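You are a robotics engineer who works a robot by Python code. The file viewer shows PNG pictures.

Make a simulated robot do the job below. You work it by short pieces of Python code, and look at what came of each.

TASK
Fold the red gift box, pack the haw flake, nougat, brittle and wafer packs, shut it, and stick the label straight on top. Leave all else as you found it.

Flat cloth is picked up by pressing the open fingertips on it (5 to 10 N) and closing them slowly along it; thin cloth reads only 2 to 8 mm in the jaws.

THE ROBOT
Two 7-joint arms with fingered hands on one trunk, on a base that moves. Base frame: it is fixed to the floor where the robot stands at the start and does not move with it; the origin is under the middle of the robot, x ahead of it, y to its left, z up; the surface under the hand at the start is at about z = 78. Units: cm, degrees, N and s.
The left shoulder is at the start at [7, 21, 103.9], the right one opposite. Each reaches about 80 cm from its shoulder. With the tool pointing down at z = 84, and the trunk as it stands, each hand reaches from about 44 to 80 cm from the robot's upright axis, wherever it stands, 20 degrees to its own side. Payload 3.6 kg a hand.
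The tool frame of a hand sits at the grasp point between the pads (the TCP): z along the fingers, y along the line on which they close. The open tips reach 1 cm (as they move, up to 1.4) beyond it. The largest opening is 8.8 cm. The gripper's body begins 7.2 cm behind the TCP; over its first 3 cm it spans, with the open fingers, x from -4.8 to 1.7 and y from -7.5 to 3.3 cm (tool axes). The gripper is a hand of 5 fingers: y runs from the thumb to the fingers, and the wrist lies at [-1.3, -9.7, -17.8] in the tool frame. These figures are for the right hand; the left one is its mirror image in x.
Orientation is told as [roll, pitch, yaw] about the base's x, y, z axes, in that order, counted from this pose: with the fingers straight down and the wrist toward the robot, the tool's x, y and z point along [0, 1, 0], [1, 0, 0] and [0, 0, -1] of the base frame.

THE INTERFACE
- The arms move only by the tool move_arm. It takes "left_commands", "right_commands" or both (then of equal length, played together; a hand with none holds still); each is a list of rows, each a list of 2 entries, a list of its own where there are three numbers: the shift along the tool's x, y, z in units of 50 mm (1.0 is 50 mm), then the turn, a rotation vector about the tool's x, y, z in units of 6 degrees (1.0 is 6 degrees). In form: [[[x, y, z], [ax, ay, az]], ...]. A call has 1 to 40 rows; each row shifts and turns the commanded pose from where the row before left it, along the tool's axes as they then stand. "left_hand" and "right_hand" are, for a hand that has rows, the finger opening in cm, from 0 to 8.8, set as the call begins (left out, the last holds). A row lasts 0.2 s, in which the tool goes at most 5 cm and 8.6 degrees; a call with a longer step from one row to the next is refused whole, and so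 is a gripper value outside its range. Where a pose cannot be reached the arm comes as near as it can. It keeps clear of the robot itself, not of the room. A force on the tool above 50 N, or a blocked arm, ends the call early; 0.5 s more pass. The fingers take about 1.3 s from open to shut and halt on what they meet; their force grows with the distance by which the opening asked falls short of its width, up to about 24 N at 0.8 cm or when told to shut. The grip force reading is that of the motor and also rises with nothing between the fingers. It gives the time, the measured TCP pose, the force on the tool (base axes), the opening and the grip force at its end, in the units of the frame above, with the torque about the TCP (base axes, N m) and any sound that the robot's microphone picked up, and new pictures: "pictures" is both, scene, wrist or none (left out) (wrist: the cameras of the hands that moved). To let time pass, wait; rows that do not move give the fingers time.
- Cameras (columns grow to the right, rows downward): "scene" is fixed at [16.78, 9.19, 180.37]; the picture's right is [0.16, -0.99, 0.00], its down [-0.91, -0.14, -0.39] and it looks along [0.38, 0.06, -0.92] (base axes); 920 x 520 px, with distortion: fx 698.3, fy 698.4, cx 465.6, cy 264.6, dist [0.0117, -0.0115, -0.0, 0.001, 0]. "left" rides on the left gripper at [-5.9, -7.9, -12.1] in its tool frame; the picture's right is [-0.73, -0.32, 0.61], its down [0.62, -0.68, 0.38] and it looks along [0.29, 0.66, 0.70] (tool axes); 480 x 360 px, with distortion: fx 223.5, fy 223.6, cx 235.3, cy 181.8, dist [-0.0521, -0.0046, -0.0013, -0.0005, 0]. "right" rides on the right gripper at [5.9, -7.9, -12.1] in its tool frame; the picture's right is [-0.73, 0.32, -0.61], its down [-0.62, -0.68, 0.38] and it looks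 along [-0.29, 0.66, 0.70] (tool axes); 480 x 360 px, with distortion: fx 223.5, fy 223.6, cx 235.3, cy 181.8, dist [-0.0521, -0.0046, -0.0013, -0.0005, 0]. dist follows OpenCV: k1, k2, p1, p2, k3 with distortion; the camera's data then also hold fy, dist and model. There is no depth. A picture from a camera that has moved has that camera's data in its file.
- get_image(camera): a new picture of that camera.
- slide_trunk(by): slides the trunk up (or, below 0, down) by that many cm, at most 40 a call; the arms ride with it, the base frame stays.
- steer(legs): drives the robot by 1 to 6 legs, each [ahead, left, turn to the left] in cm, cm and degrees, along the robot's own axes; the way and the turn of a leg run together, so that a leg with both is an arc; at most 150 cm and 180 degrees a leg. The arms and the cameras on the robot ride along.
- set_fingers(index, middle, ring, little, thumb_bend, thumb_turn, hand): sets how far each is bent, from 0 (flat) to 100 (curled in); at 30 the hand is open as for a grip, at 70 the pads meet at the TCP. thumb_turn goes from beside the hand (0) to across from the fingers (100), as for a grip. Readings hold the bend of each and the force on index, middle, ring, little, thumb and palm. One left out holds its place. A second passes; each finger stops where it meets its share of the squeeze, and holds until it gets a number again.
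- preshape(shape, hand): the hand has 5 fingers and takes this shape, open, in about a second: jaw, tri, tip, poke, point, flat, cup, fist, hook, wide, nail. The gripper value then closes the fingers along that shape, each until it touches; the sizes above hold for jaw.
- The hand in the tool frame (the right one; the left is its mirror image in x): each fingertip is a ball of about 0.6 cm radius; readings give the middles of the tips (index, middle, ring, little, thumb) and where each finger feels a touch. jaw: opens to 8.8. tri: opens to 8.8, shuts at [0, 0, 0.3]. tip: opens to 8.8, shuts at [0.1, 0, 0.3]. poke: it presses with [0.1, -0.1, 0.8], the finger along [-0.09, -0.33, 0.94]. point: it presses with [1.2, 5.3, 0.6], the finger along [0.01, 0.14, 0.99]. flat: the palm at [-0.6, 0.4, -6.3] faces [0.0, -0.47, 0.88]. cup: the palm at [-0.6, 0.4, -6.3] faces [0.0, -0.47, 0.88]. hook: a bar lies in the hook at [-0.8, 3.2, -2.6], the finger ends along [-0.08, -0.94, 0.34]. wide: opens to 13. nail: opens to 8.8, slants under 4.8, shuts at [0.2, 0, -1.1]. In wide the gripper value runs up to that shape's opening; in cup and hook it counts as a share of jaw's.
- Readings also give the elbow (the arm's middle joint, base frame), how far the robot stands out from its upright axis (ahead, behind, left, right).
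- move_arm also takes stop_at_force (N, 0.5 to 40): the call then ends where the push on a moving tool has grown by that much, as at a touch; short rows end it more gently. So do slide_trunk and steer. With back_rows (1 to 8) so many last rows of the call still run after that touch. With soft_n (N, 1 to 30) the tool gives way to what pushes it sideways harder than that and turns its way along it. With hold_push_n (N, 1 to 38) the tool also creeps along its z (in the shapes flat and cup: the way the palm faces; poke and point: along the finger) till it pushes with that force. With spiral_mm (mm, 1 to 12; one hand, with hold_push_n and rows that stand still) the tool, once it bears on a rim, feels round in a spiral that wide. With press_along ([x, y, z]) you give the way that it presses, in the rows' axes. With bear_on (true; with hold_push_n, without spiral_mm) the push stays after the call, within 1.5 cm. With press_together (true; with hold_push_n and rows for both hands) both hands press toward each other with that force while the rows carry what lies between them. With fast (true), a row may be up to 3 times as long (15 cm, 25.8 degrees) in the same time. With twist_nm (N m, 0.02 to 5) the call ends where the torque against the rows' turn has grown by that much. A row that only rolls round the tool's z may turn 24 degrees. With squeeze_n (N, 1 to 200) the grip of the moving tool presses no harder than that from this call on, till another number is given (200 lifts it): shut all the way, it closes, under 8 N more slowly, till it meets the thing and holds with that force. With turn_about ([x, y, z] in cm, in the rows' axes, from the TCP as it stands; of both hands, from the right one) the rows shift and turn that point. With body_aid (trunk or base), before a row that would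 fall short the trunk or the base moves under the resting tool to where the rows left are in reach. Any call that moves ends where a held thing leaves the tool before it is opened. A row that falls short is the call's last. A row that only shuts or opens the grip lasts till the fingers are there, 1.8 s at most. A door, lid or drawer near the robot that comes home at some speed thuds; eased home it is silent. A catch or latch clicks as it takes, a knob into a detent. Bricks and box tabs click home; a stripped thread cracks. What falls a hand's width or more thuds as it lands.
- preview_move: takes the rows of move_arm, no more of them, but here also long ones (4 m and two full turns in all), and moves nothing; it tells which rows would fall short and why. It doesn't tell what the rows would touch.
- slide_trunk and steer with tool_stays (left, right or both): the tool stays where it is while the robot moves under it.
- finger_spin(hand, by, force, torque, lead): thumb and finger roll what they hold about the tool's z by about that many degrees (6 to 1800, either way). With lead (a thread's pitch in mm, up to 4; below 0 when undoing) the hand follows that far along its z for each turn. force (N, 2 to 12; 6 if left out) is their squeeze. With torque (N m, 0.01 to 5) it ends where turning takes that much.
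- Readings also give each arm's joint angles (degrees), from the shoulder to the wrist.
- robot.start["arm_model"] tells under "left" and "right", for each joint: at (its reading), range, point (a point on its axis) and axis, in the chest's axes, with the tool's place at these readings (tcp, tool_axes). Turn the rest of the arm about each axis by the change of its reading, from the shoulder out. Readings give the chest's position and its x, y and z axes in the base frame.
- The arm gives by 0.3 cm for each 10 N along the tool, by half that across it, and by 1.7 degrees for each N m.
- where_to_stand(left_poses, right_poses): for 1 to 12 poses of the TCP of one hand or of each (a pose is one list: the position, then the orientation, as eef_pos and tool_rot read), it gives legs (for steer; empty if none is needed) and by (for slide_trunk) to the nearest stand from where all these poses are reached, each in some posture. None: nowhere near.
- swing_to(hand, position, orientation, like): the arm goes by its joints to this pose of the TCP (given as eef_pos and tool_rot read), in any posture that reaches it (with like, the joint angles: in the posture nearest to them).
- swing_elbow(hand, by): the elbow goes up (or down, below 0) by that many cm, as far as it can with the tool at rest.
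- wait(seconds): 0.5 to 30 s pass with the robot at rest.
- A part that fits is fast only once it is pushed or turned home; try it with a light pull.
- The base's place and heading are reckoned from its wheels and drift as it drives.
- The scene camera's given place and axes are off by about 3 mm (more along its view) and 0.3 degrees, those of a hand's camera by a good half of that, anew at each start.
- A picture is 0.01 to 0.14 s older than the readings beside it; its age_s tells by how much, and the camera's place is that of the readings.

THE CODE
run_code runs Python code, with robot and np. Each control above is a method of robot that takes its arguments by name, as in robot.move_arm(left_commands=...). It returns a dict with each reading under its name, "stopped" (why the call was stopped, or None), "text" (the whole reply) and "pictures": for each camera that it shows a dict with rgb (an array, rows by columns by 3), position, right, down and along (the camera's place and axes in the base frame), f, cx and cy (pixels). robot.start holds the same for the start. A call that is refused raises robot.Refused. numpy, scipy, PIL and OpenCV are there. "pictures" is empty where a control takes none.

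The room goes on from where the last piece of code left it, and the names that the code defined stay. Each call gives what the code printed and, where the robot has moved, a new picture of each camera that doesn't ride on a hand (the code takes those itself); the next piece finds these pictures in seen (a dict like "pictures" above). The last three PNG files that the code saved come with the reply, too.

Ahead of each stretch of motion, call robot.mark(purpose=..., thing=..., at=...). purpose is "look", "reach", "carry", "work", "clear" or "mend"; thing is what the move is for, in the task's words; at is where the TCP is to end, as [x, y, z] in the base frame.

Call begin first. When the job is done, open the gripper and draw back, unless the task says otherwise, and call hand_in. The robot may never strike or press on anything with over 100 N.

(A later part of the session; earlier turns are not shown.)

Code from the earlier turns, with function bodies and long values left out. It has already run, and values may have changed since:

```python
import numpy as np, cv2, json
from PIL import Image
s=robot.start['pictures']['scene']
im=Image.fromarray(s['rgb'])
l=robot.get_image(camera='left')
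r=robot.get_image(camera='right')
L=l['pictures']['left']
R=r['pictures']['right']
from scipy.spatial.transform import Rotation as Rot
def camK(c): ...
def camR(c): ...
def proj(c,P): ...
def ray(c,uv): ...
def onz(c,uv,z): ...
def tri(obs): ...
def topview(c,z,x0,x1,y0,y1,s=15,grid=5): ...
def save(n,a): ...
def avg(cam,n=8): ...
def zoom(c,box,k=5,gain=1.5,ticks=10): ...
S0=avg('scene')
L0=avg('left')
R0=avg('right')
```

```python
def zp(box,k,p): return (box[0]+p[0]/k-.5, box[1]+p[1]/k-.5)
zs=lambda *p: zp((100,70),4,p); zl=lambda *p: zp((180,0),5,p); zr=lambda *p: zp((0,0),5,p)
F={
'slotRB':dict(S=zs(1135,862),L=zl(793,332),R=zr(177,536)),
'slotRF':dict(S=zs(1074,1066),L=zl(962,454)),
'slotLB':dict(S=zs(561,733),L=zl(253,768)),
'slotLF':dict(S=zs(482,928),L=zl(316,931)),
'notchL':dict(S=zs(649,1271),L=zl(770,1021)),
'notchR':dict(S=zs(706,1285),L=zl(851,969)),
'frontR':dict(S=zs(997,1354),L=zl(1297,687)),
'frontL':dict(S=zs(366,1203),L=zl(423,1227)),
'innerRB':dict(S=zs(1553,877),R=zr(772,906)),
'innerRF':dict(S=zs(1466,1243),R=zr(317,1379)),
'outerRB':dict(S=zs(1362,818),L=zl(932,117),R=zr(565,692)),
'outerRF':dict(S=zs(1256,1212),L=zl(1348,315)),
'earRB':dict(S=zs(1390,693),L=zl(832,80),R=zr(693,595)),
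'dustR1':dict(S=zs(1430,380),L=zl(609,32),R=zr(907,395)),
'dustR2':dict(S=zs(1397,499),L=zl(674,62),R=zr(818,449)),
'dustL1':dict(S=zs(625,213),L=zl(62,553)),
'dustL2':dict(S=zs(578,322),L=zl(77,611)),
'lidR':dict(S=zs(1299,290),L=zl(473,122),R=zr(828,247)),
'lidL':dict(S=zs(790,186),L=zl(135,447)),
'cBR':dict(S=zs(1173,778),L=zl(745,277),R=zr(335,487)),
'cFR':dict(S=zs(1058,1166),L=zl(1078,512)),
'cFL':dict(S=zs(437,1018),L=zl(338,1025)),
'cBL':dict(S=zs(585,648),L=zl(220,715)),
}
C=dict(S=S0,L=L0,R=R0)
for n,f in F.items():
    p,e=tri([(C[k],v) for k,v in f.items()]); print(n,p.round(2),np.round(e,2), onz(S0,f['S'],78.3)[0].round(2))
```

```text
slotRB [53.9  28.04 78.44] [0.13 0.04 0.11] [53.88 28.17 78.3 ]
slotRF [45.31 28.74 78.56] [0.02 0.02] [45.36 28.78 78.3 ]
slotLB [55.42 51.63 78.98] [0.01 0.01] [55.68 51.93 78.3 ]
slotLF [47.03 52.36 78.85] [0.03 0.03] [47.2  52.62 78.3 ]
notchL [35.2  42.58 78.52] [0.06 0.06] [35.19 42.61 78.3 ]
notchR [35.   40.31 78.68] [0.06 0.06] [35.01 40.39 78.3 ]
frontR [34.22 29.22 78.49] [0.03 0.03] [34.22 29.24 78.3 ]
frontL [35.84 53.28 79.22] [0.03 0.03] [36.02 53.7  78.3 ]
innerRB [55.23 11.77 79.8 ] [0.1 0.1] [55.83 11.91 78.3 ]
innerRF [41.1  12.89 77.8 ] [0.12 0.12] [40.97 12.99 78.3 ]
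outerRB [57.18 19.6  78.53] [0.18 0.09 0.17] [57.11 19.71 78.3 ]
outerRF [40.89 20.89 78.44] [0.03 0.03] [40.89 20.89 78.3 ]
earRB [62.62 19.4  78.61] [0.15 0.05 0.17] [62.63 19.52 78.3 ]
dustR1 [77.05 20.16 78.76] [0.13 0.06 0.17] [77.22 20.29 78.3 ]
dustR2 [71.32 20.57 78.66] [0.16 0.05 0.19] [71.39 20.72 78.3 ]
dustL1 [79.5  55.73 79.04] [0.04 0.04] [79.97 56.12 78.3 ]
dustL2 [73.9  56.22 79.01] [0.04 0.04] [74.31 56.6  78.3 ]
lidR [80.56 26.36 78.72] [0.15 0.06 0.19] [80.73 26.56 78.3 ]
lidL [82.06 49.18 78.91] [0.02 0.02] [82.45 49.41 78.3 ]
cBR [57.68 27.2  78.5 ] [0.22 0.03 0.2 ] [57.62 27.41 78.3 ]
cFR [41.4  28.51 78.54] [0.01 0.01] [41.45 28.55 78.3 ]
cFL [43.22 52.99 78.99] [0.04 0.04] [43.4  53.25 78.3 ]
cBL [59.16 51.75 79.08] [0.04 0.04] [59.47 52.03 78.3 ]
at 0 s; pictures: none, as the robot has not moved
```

```python
from scipy.optimize import least_squares
def corr(c,p):
    d=dict(c); Rm=camR(c); R2=Rot.from_rotvec(np.radians(p[3:6])).as_matrix()@Rm   # in camera axes
    d['position']=np.array(c['position'])+p[:3]@Rm; d['right'],d['down'],d['along']=R2; return d
names=list(F)
def res(x):
    cs={k:corr(C[k],x[6*i:6*i+6]) for i,k in enumerate('SLR')}; h=x[18]; r=[]
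    for j,n in enumerate(names):
        P=[x[19+2*j],x[20+2*j],h]
        for k,v in F[n].items(): r+=list((proj(cs[k],P)[0]-v)/0.4)
    r+=list(x[0:6]/np.array([.3,.3,.5,.3,.3,.3]))+list(x[6:18]/0.18)
    return np.array(r)
x0=np.r_[np.zeros(18),78.5,np.concatenate([onz(S0,F[n]['S'],78.5)[0][:2] for n in names])]
o=least_squares(res,x0); x=o.x; print(x[:19].round(2),o.cost)
cov=np.linalg.inv(o.jac.T@o.jac); print(np.sqrt(np.diag(cov))[:21].round(2))
CAL={'scene':x[:6].copy(),'left':x[6:12].copy(),'right':x[12:18].copy()}; H0=x[18]
PT={n:x[19+2*j:21+2*j] for j,n in enumerate(names)}
ctr=np.mean([PT[k] for k in('slotRB','slotRF','slotLB','slotLF')],0)
d=(PT['slotLB']+PT['slotLF']-PT['slotRB']-PT['slotRF']); yaw=np.degrees(np.arctan2(-d[0],d[1])); print(ctr,yaw)
def Rz(a): return Rot.from_euler('z',a,degrees=True).as_matrix()
Sc=corr(S0,CAL['scene'])
def tob(p): return (np.r_[p[:2]-ctr,0]@Rz(yaw))[:2]
for n in names: print(n,tob(PT[n]).round(2))
def boxview(c,z,v0,v1,u0,u1,s=25,ctr_=None,yaw_=None,grid=2):
    ctr_=ctr if ctr_ is None else ctr_; yaw_=yaw if yaw_ is None else yaw_
    d=dict(c); R=Rz(yaw_); d['position']=(np.array(c['position'])-np.r_[ctr_[:2],0])@R
    for k in('right','down','along'): d[k]=np.array(c[k])@R
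    return topview(d,z,v0,v1,u0,u1,s,grid)
save('a.png',np.clip(boxview(Sc,H0,-18,41,-31,31,s=26)*1.4,0,255).astype(np.uint8))
```

```text
[-5.000e-02  1.000e-01 -2.800e-01 -1.000e-01 -1.400e-01 -7.000e-02
  2.000e-02 -8.000e-02 -2.000e-02  1.900e-01 -1.600e-01  9.000e-02
 -7.000e-02 -2.000e-02  3.000e-02  1.500e-01  1.000e-01 -2.000e-02
  7.841e+01] 10.470365831880072
[0.25 0.25 0.39 0.15 0.14 0.13 0.14 0.15 0.14 0.1  0.11 0.11 0.14 0.14
 0.14 0.14 0.15 0.14 0.22 0.19 0.15]
[50.61272847 40.19765512] -4.574397891742979
slotRB [  4.25 -11.92]
slotRF [ -4.25 -11.96]
slotLB [ 4.28 11.93]
slotLF [-4.28 11.95]
notchL [-15.5    1.08]
notchR [-15.47  -1.19]
frontR [-15.41 -12.37]
frontL [-15.51  12.13]
innerRB [  7.54 -27.99]
innerRF [ -7.4  -28.05]
outerRB [  8.26 -20.08]
outerRF [ -8.09 -20.15]
earRB [ 13.77 -19.83]
dustR1 [ 28.29 -17.92]
dustR2 [ 22.42 -17.97]
dustL1 [28.21 18.03]
dustL2 [22.52 18.06]
lidR [ 31.28 -11.42]
lidL [31.22 11.56]
cBR [  8.14 -12.45]
cFR [ -8.15 -12.51]
cFL [-8.1  12.33]
cBL [ 8.08 12.38]
at 0 s; pictures: a.png
```

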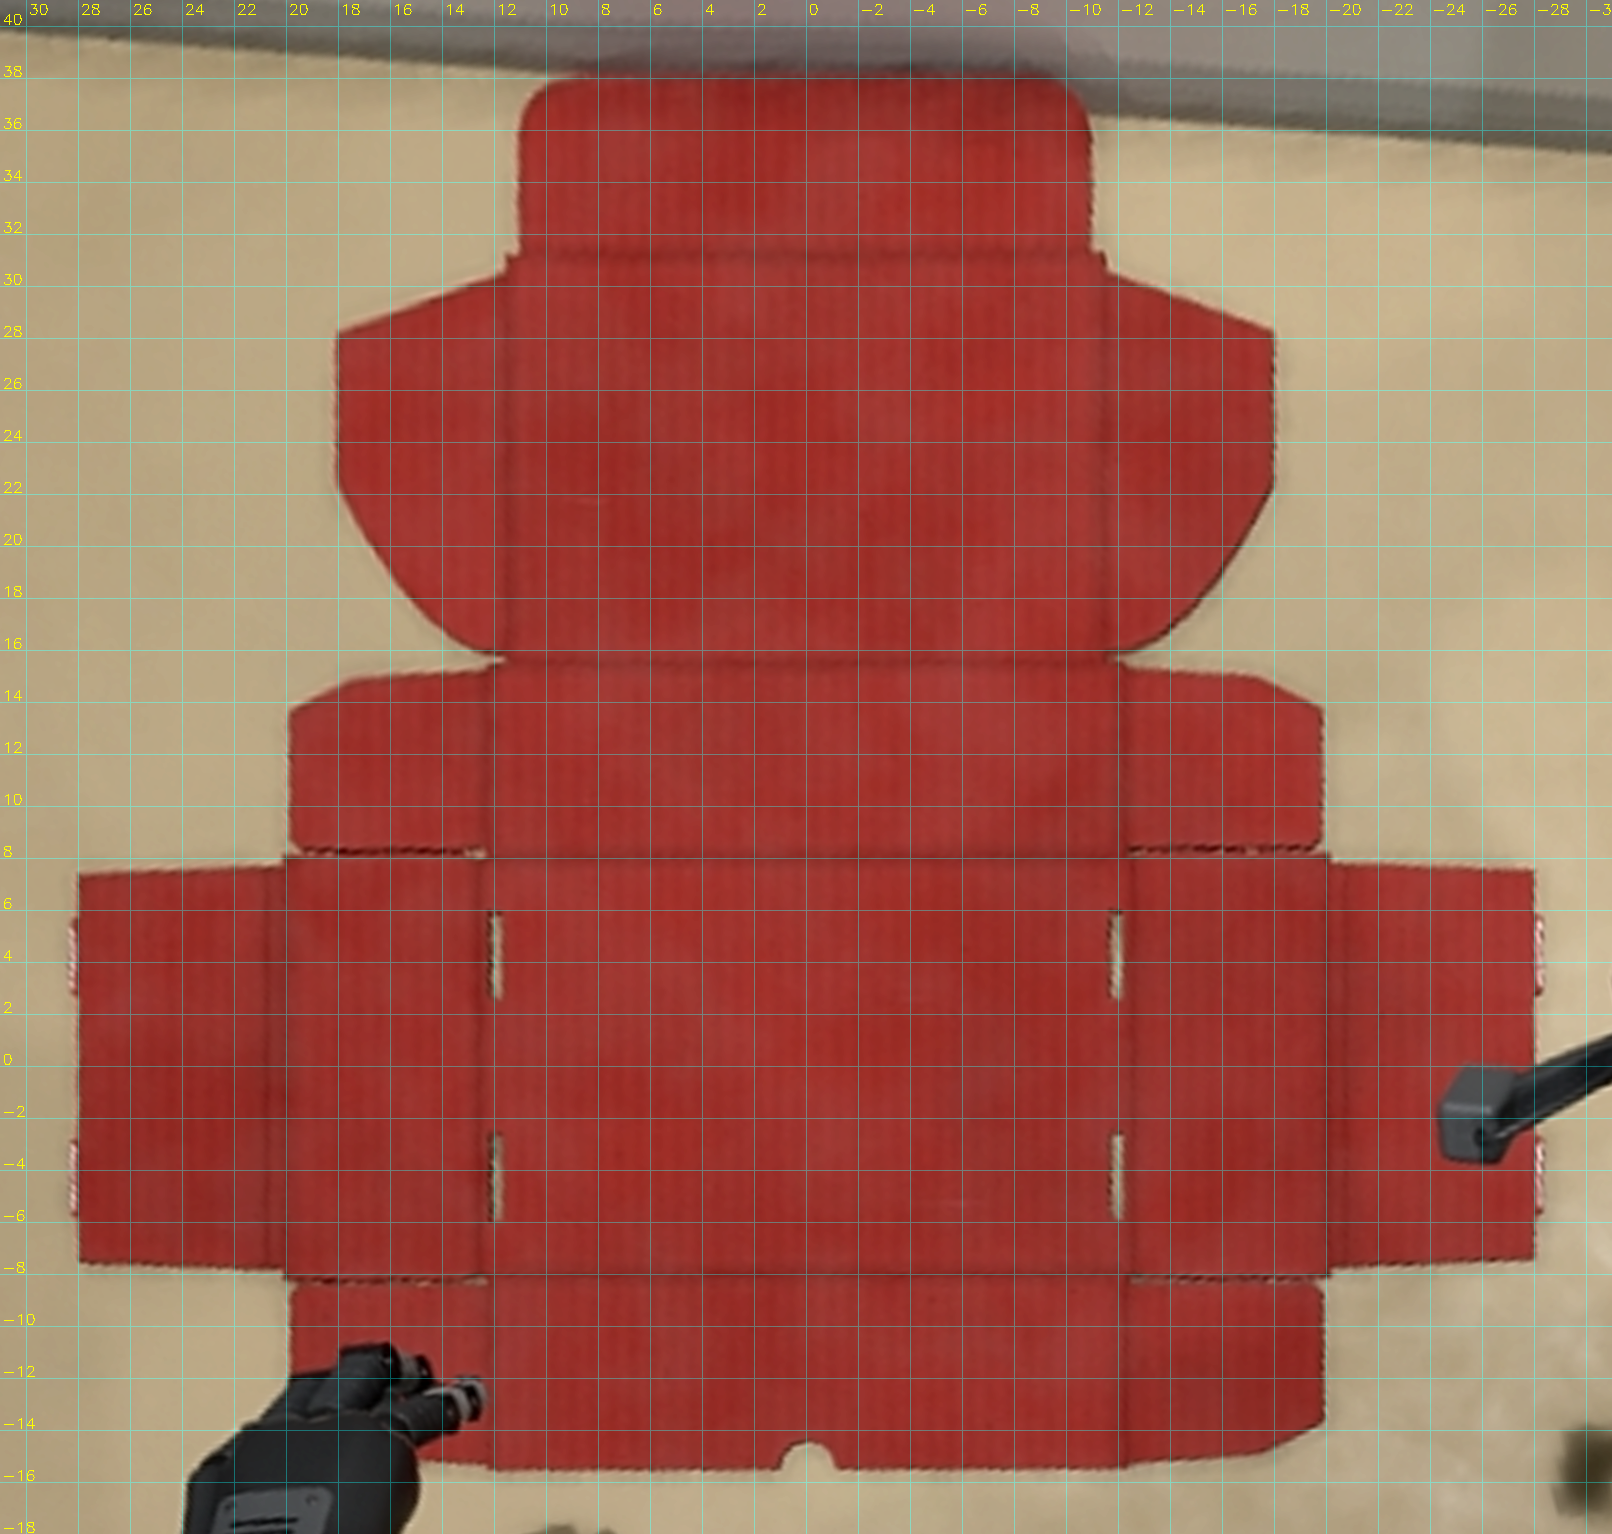

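```python
save('a.png',np.hstack([zoom(L0,(220,240,310,330),9,3.0),zoom(R0,(170,240,260,330),9,3.0)]))
save('b.png',np.hstack([zoom(L0,(160,130,250,220),9,3.0),zoom(R0,(220,130,310,220),9,3.0)]))
save('c.png',zoom(S0,(0,320,220,520),7,2.5))
```

```text
at 0 s; pictures: a.png, b.png, c.png
```

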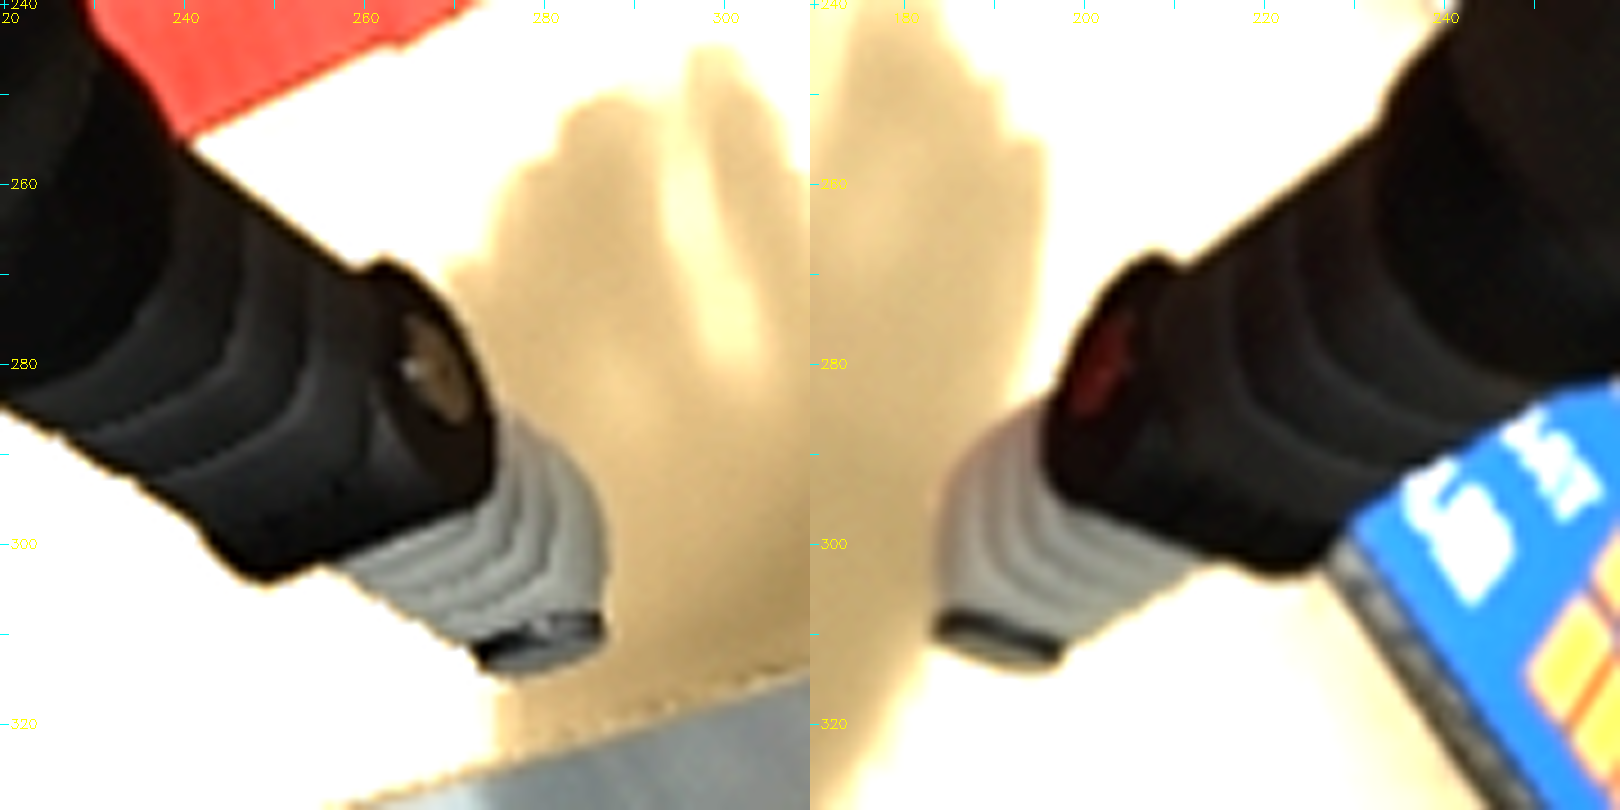

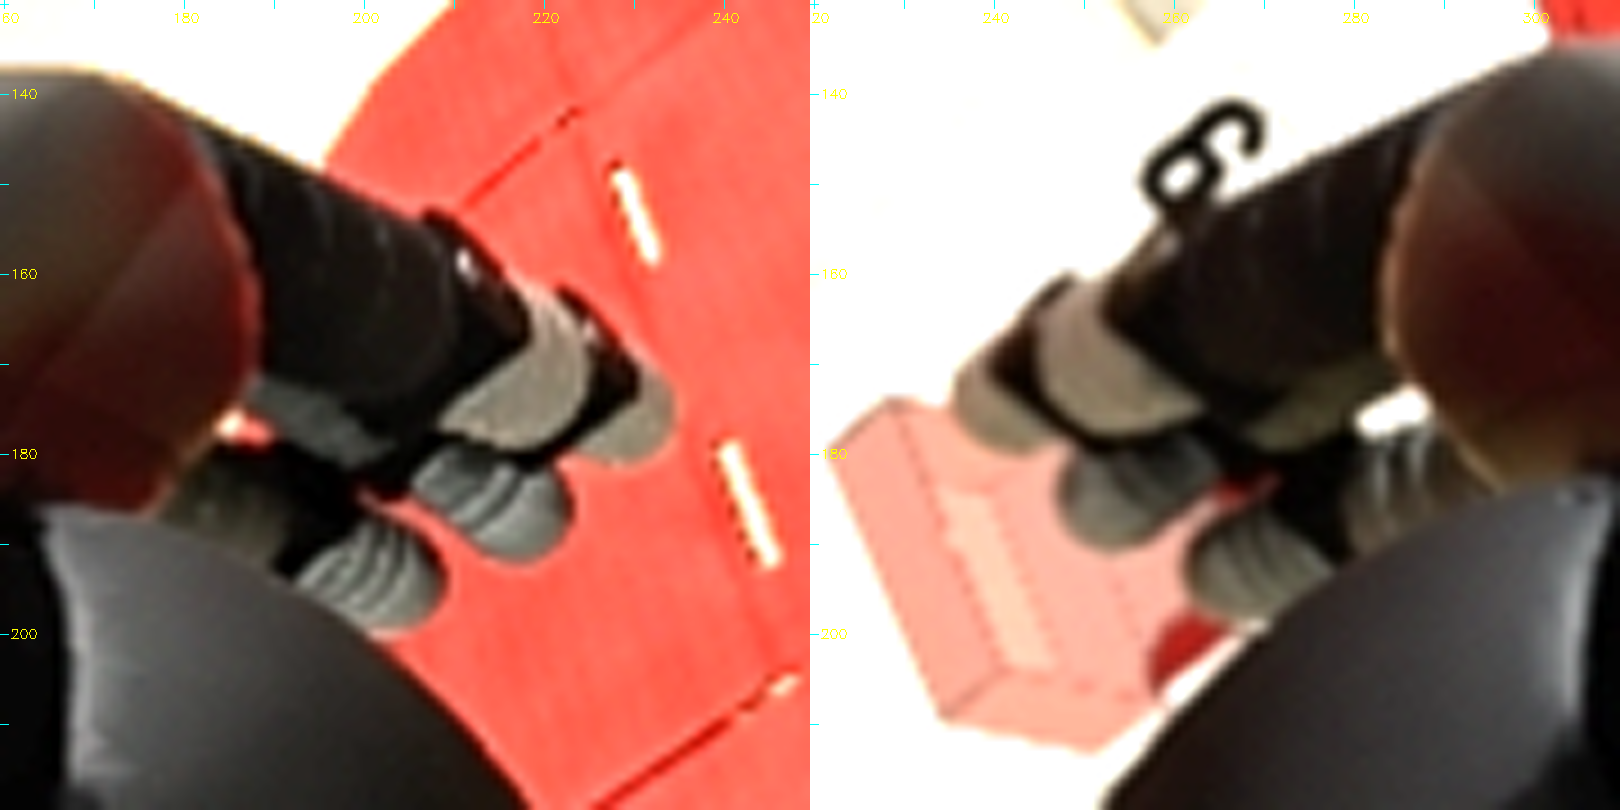

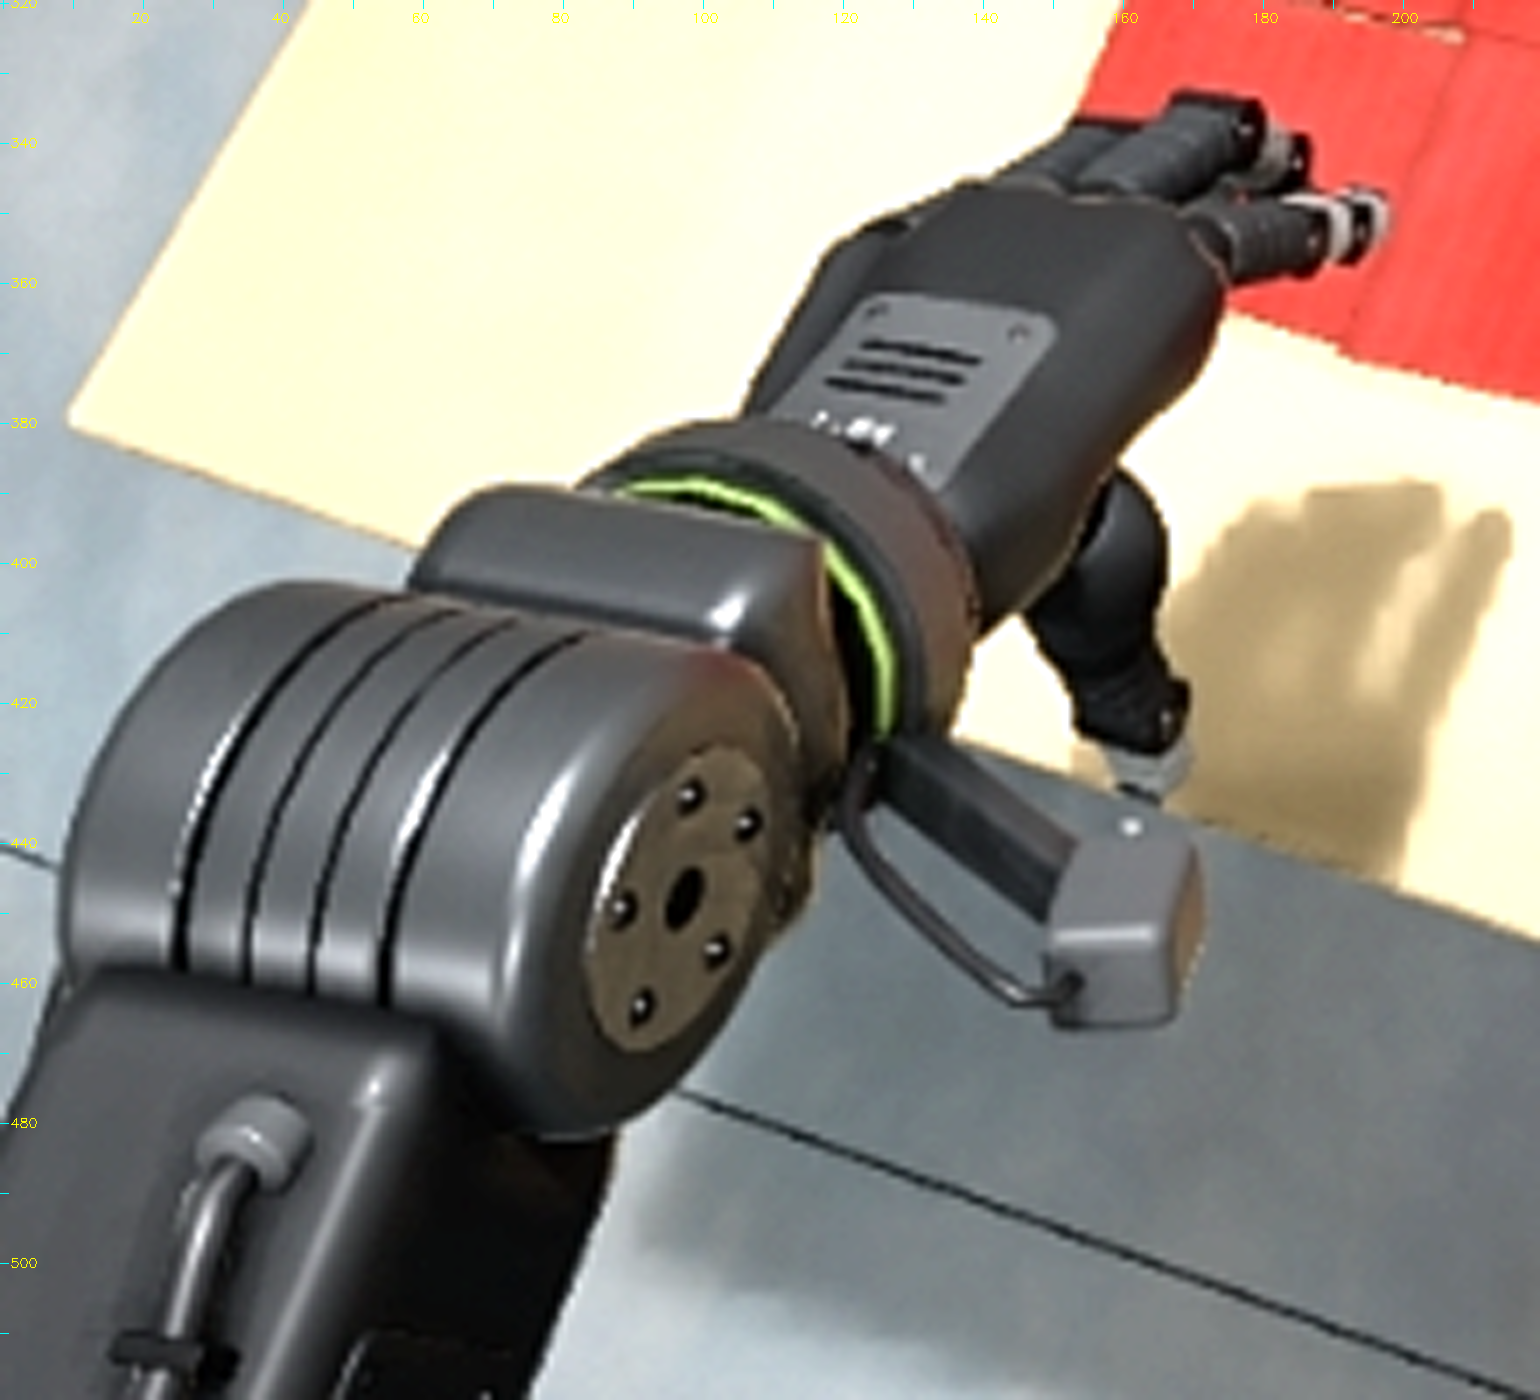

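```python
AM=robot.start['arm_model']
B0=np.array([[0,1,0],[1,0,0],[0,0,-1.]]).T
def rpy2R(rpy): return Rot.from_euler('xyz',rpy,degrees=True).as_matrix()@B0
def R2rpy(R): return Rot.from_matrix(R@B0.T).as_euler('xyz',degrees=True)
def _rod(a,t):
    K=np.array([[0,-a[2],a[1]],[a[2],0,-a[0]],[-a[1],a[0],0]]); return np.eye(3)+np.sin(t)*K+(1-np.cos(t))*K@K
ARM={}
for h in AM:
    m=AM[h]; ax=np.array(m['axis']); ax/=np.linalg.norm(ax,axis=1)[:,None]
    ARM[h]=dict(q0=np.array(m['at']),rng=np.array(m['range']),pt=np.array(m['point']),ax=ax,tcp=np.array(m['tcp']),R=Rot.from_matrix(np.array(m['tool_axes']).T).as_matrix())
def fk(h,q):
    m=ARM[h]; R=np.eye(3); t=np.zeros(3); P=[];A=[]
    for i in range(7):
        p=R@m['pt'][i]+t; a=R@m['ax'][i]; P.append(p);A.append(a)
        Ri=_rod(a,np.radians(q[i]-m['q0'][i])); R=Ri@R; t=Ri@(t-p)+p
    return R@m['tcp']+t,R@m['R'],np.array(P),np.array(A)
def ik(h,p,R,q,iters=60,null=0.3):
    m=ARM[h]; q=np.array(q,float); lo,hi=m['rng'].T; mid=(lo+hi)/2; half=(hi-lo)/2
    for it in range(iters):
        t,Rt,P,A=fk(h,q); e=np.r_[p-t,20*Rot.from_matrix(R@Rt.T).as_rotvec()]
        J=np.vstack([np.cross(A,t-P).T,20*A.T])
        s=(q-mid)/half; w=1/(1+8*np.abs(s)**8)
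        Jw=J*w; Ji=(w[:,None]*Jw.T)@np.linalg.inv(Jw@Jw.T+0.5*np.eye(6))
        dq=Ji@e
        if it<iters-10: dq+=(np.eye(7)-Ji@J)@(-null*np.sign(s)*np.abs(s)**5)
        dq=np.degrees(dq); n=np.abs(dq).max()
        if n>15: dq*=15/n
        q=np.clip(q+dq,lo,hi)
    t,Rt,P,A=fk(h,q); err=np.linalg.norm(p-t)+20*np.linalg.norm(Rot.from_matrix(R@Rt.T).as_rotvec())
    return q,err,np.min(np.minimum(q-lo,hi-q)),P
def ori(yaw_,pitch=0,roll=0): return rpy2R([roll,pitch,yaw_])
# pitch<0: fingers point forward
print(ori(0,-30)[:,2], ori(90,-30)[:,2])
poses=[('right',(-15,-5,1),ori(0,-30)),('right',(-15,-5,1),ori(30,-30)),('right',(-5,-5,6),ori(0,0)),('left',(3,8,0),ori(-45,0)),('left',(22,17,1),ori(-90,-30)),('left',(22,17,1),ori(-60,-30)),
('right',(0,-27,1),ori(90,-30)),('right',(0,-12,6),ori(90,0)),('right',(0,-12,6),ori(90,20)),('right',(-8,-18,1),ori(0,-30)),('right',(0,-5,0),ori(45,0)),('right',(0,0,3),ori(0,0))]
seeds={'right':[ARM['right']['q0'],[30,60,-60,90,-90,40,0]],'left':[ARM['left']['q0'],[30,60,-60,90,90,-40,0]]}
for X in(-46,-52,-58):
  for Z in (26,36,46,54):
    out=[]
    for h,p,R in poses:
        best=max([ik(h,np.array(p)-[X,0,Z],R,q) for q in seeds[h]],key=lambda o:o[2]-30*o[1])
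        out.append('%4.0f'%best[2] if best[1]<0.3 else ' -- ')
    print(X,Z,' '.join(out))
```

```text
[ 0.5        0.        -0.8660254] [ 1.11022302e-16  5.00000000e-01 -8.66025404e-01]
-46 26  --   --    10   28  --    23   13   29   23  --    25   14
-46 36   12    6    9   32  --    12   13   33   22    9   24   12
-46 46   29   27    9   41  --   --     5   34   19   29   16   15
-46 54   36   35    3   52  --   --   --    35   22   20   13    9
-52 26    1  --    14   30  --   --     7   24   18    1   30   16
-52 36   16    9   13   34  --   --     3   28   22   16   32   17
-52 46   32   32   13   42  --   --   --    30   24   36   28   19
-52 54   36   41    7   43  --   --   --    31   27   23   28   14
-58 26  --     0   16   30  --   --   --    19   14   12   14   18
-58 36   22   10   17   34  --   --   --    23   19   26   19   22
-58 46   34   40   18   41  --   --   --    24   22   43   19   24
-58 54   34   42   12  --   --   --   --   --    22   26   27   22
at 0 s; pictures: none, as the robot has not moved
```

```python
from scipy.spatial.transform import Slerp
ST=dict(robot.start); LOG=[]
def upd(r):
    global ST
    ST={**ST,**r}; LOG.append({k:v for k,v in r.items() if k!='pictures'}); return r
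def pose(h): return np.array(ST[h+'_eef_pos'],float),rpy2R(ST[h+'_tool_rot'])
robot.mark(purpose='reach',thing='red gift box',at=[52,46,111])
r=upd(robot.slide_trunk(by=16)); print(r['stopped'])
r=upd(robot.steer(legs=[[3.6,43.5,-4.8]])); print(r['text'])
print({k:v for k,v in r['pictures']['scene'].items() if k!='rgb'})
L1=avg('left');R1=avg('right')
save('b.png',cv2.resize(np.hstack([L1['rgb'],R1['rgb']]),None,fx=2,fy=2,interpolation=cv2.INTER_CUBIC))
```

```text
None
time: 6.2
left_eef_pos: [40.28, 88.09, 110.12]
left_tool_rot: [-0.2, 0.0, -5.1]
left_contact_force: [0.3, 0.9, -0.7]
left_torque: [-0.01, -0.03, -0.01]
left_grip_width: 8.76
left_gripper_force: 0.1
left_shape: jaw
left_bend: [30.0, 30.0, 30.0, 30.0, 30.0, 97.0]
left_finger forces: [0.0, 0.0, 0.1, 0.0, 0.0, 0.0]
left_fingertips: [[-0.51, 4.99, 0.17], [0.89, 4.94, 0.32], [2.36, 5.04, 0.07], [3.52, 4.83, -1.59], [0.02, -5.04, 0.1]]
left_joint angles: [65.1, 129.1, -61.6, 126.2, 107.0, -50.7, 0.9]
left_elbow: [1.08, 90.17, 128.11]
right_eef_pos: [52.54, 45.66, 110.86]
right_tool_rot: [-0.2, 0.1, -5.0]
right_contact_force: [1.4, -0.5, -0.6]
right_torque: [-0.02, 0.02, 0.02]
right_grip_width: 8.79
right_gripper_force: 0.1
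right_shape: jaw
right_bend: [30.0, 30.0, 30.0, 30.0, 30.0, 97.0]
right_finger forces: [0.0, 0.0, 0.0, 0.0, 0.0, 0.0]
right_fingertips: [[0.51, 4.82, 0.27], [-0.91, 4.95, 0.3], [-2.29, 4.97, 0.0], [-3.6, 4.81, -1.73], [0.04, -5.0, 0.1]]
right_joint angles: [117.2, 10.4, -100.6, 105.5, -102.7, 80.9, -83.0]
right_elbow: [37.68, 16.42, 133.31]
trunk travel left (down, up): [-73.3, 20.7]
robot x, y, heading: [5.19, 43.17, -4.9]
stands out: [53.4, 26.7, 55.2, 29.2]
chest position: [5.62, 43.42, 119.76]
chest axes: [[0.9961, -0.0884, -0.0017], [0.0884, 0.9961, -0.0024], [0.0019, 0.0022, 1.0]]
{'position': array([ 16.78,   9.19, 180.37]), 'right': array([ 0.1574, -0.9875,  0.    ]), 'down': array([-0.9098, -0.145 , -0.3889]), 'along': array([ 0.3841,  0.0612, -0.9213]), 'f': 698.3, 'cx': 465.6, 'cy': 264.6, 'fy': 698.4, 'dist': array([ 0.0117, -0.0115, -0.    ,  0.001 ,  0.    ]), 'model': 'radial', 'age_s': 0.049}
at 6 s; pictures: scene, b.png
```

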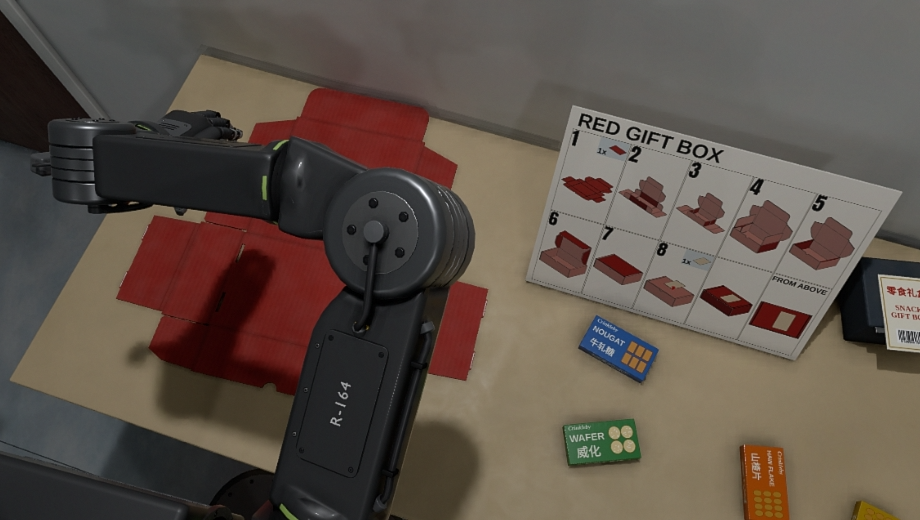

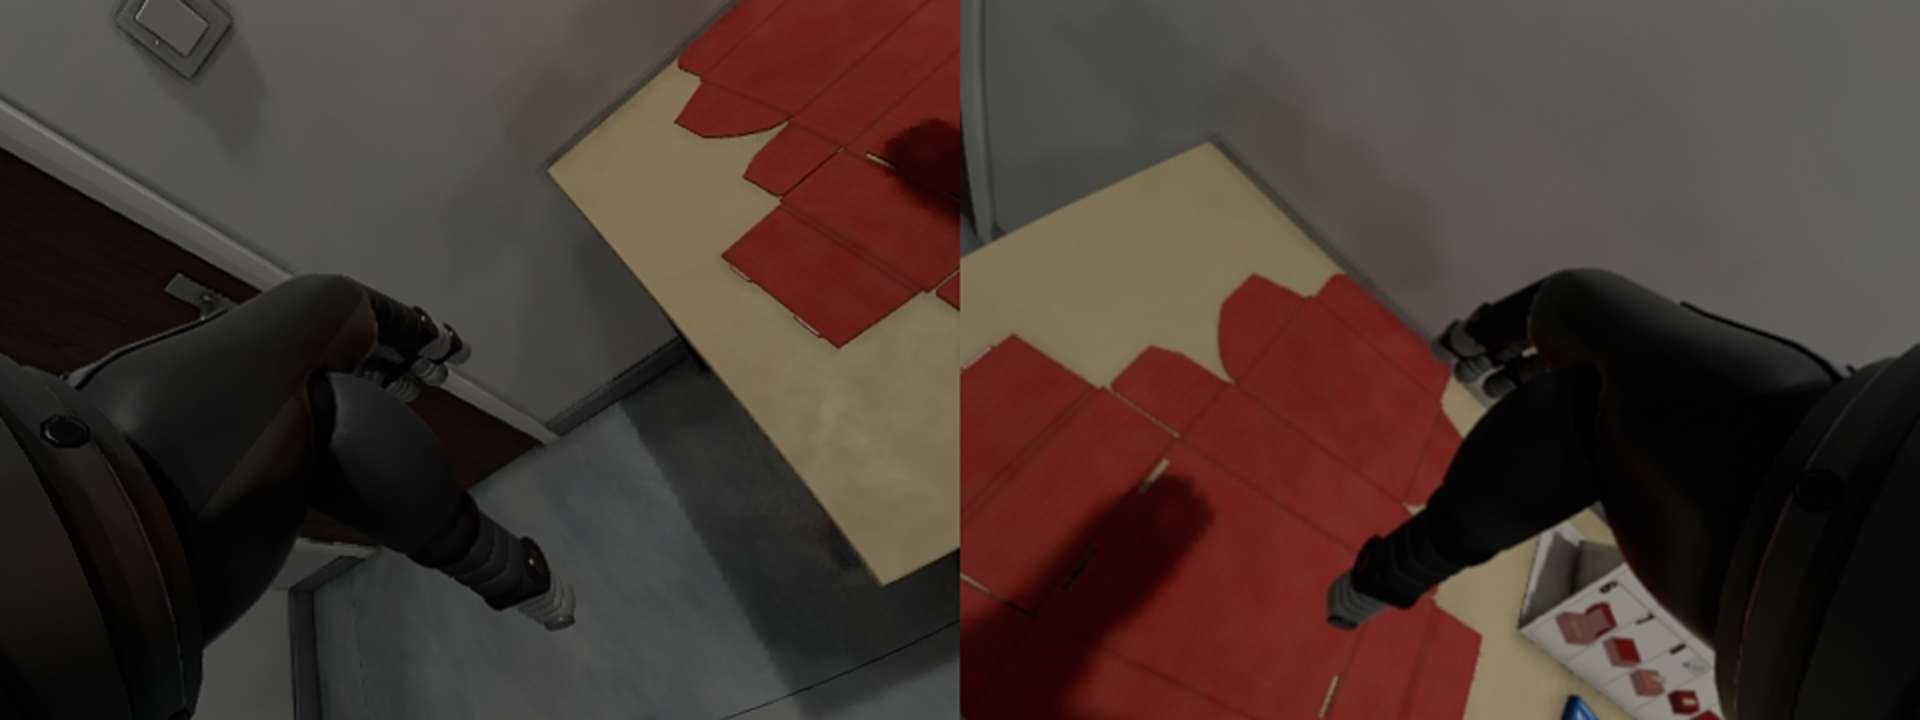

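```python
TH=0.17; ZT=H0-TH
def mir(p): return [(a,-b) for a,b in p]
PAN={}
def addp(n,par,pt,ax,poly): PAN[n]=dict(par=par,pt=np.r_[pt,TH/2],ax=np.array(ax,float),poly=np.array([(a,b,TH/2) for a,b in poly]))
addp('floor',None,(0,0),(0,1,0),[(-8.1,-12.5),(8.1,-12.5),(8.1,12.5),(-8.1,12.5)])
addp('front','floor',(-8.1,0),(0,1,0),[(-8.1,-12.25),(-8.1,12.25),(-15.5,12.25),(-15.5,1.1),(-14.75,.8),(-14.4,0),(-14.75,-.8),(-15.5,-1.1),(-15.5,-12.25)])
addp('back','floor',(8.1,0),(0,-1,0),[(8.1,-12.25),(8.1,12.25),(15.55,12.25),(15.55,-12.25)])
addp('lid','back',(15.55,0),(0,-1,0),[(15.55,-11.5),(15.55,11.5),(31.2,11.5),(31.2,-11.5)])
tk=[(31.2,11),(36,11),(37.0,10.75),(37.8,10),(38.15,8.9)]
addp('tuck','lid',(31.2,0),(0,-1,0),tk+mir(tk)[::-1])
ear=[(8.35,12.25),(8.35,19.5),(8.7,19.9),(13.7,19.9),(14.85,17.4),(15.3,12.25)]
dust=[(15.8,11.5),(15.9,12.4),(16.3,13.3),(17.2,14.4),(18.5,15.5),(20.3,16.8),(22.4,18),(28.25,18),(30.5,11.5)]
inner=[(-7.8,20.7),(-7.45,28),(-5.7,28),(-5.6,28.3),(-2.9,28.3),(-2.8,28),(2.8,28),(2.9,28.3),(5.6,28.3),(5.7,28),(7.45,28),(7.8,20.7)]
for sd,sg in(('L',1),('R',-1)):
    f=(lambda p:p) if sg>0 else mir
    addp('earF'+sd,'front',(0,sg*12.25),(sg,0,0),f([(-a,b) for a,b in ear]))
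    addp('earB'+sd,'back',(0,sg*12.25),(sg,0,0),f(ear))
    addp('dust'+sd,'lid',(0,sg*11.5),(sg,0,0),f(dust))
    addp('out'+sd,'floor',(0,sg*12.5),(sg,0,0),f([(-8.15,12.5),(-8.15,20.1),(8.15,20.1),(8.15,12.5)]))
    addp('strip'+sd,'out'+sd,(0,sg*20.1),(sg,0,0),f([(-7.8,20.1),(-7.8,20.7),(7.8,20.7),(7.8,20.1)]))
    addp('in'+sd,'strip'+sd,(0,sg*20.7),(sg,0,0),f(inner))
BOX=dict(x=ctr[0],y=ctr[1],yaw=yaw,z=ZT,rx=0.,ry=0.,**{n:0. for n in PAN if n!='floor'})
def boxR(B): return Rz(B['yaw'])@Rot.from_euler('xy',[B['rx'],B['ry']],degrees=True).as_matrix()
def frames(B,world=True):
    T={}
    for n,p in PAN.items():
        if p['par'] is None: T[n]=(boxR(B),np.array([B['x'],B['y'],B['z']])) if world else (np.eye(3),np.zeros(3))
        else:
            R,t=T[p['par']]; Ri=_rod(p['ax'],np.radians(B[n])); T[n]=(R@Ri,R@(p['pt']-Ri@p['pt'])+t)
    return T
def polys(B,world=True):
    T=frames(B,world); return {n:PAN[n]['poly']@T[n][0].T+T[n][1] for n in PAN}
def ppt(B,n,X,Y,off=0,world=True):
    R,t=frames(B,world)[n]; return R@np.array([X,Y,TH/2+off])+t
def dense(P,step=0.7):
    o=[]
    for a,b in zip(P,np.roll(P,-1,0)):
        n=max(1,int(np.linalg.norm(b-a)/step)); o+= [a+(b-a)*i/n for i in range(n)]
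    return np.array(o)
def overlay(c,B=None,box=None,k=3,gain=1.5,pts=None,only=None,lines=None):
    H,W=c['rgb'].shape[:2]; box=box or (0,0,W,H); o=zoom(c,box,k,gain,ticks=20 if k<4 else 10)
    f=lambda uv:((uv-[box[0],box[1]]+.5)*k-.5)
    def pl(P,col,closed=True):
        uv=proj(c,P); q=f(uv)
        for i in range(len(q)-(0 if closed else 1)):
            j=(i+1)%len(q)
            if uv[i,0]>-5e3 and uv[j,0]>-5e3: cv2.line(o,tuple((q[i]*16).astype(int).tolist()),tuple((q[j]*16).astype(int).tolist()),col,1,cv2.LINE_AA,4)
    if B:
        for n,P in polys(B).items():
            if only is None or n in only: pl(dense(P),(0,255,255))
    for P in (lines or []): pl(dense(np.array(P,float)),(0,255,0))
    if pts is not None:
        for q in f(proj(c,pts)):
            if q[0]>-3e3: cv2.circle(o,tuple(q.astype(int).tolist()),3,(255,255,0),-1)
    return o
L1c=corr(L1,CAL['left']);R1c=corr(R1,CAL['right'])
save('a.png',overlay(L1c,BOX,(260,0,480,220),5,2)); save('b.png',overlay(R1c,BOX,(0,110,290,360),5,2))
```

```text
at 6 s; pictures: a.png, b.png
```

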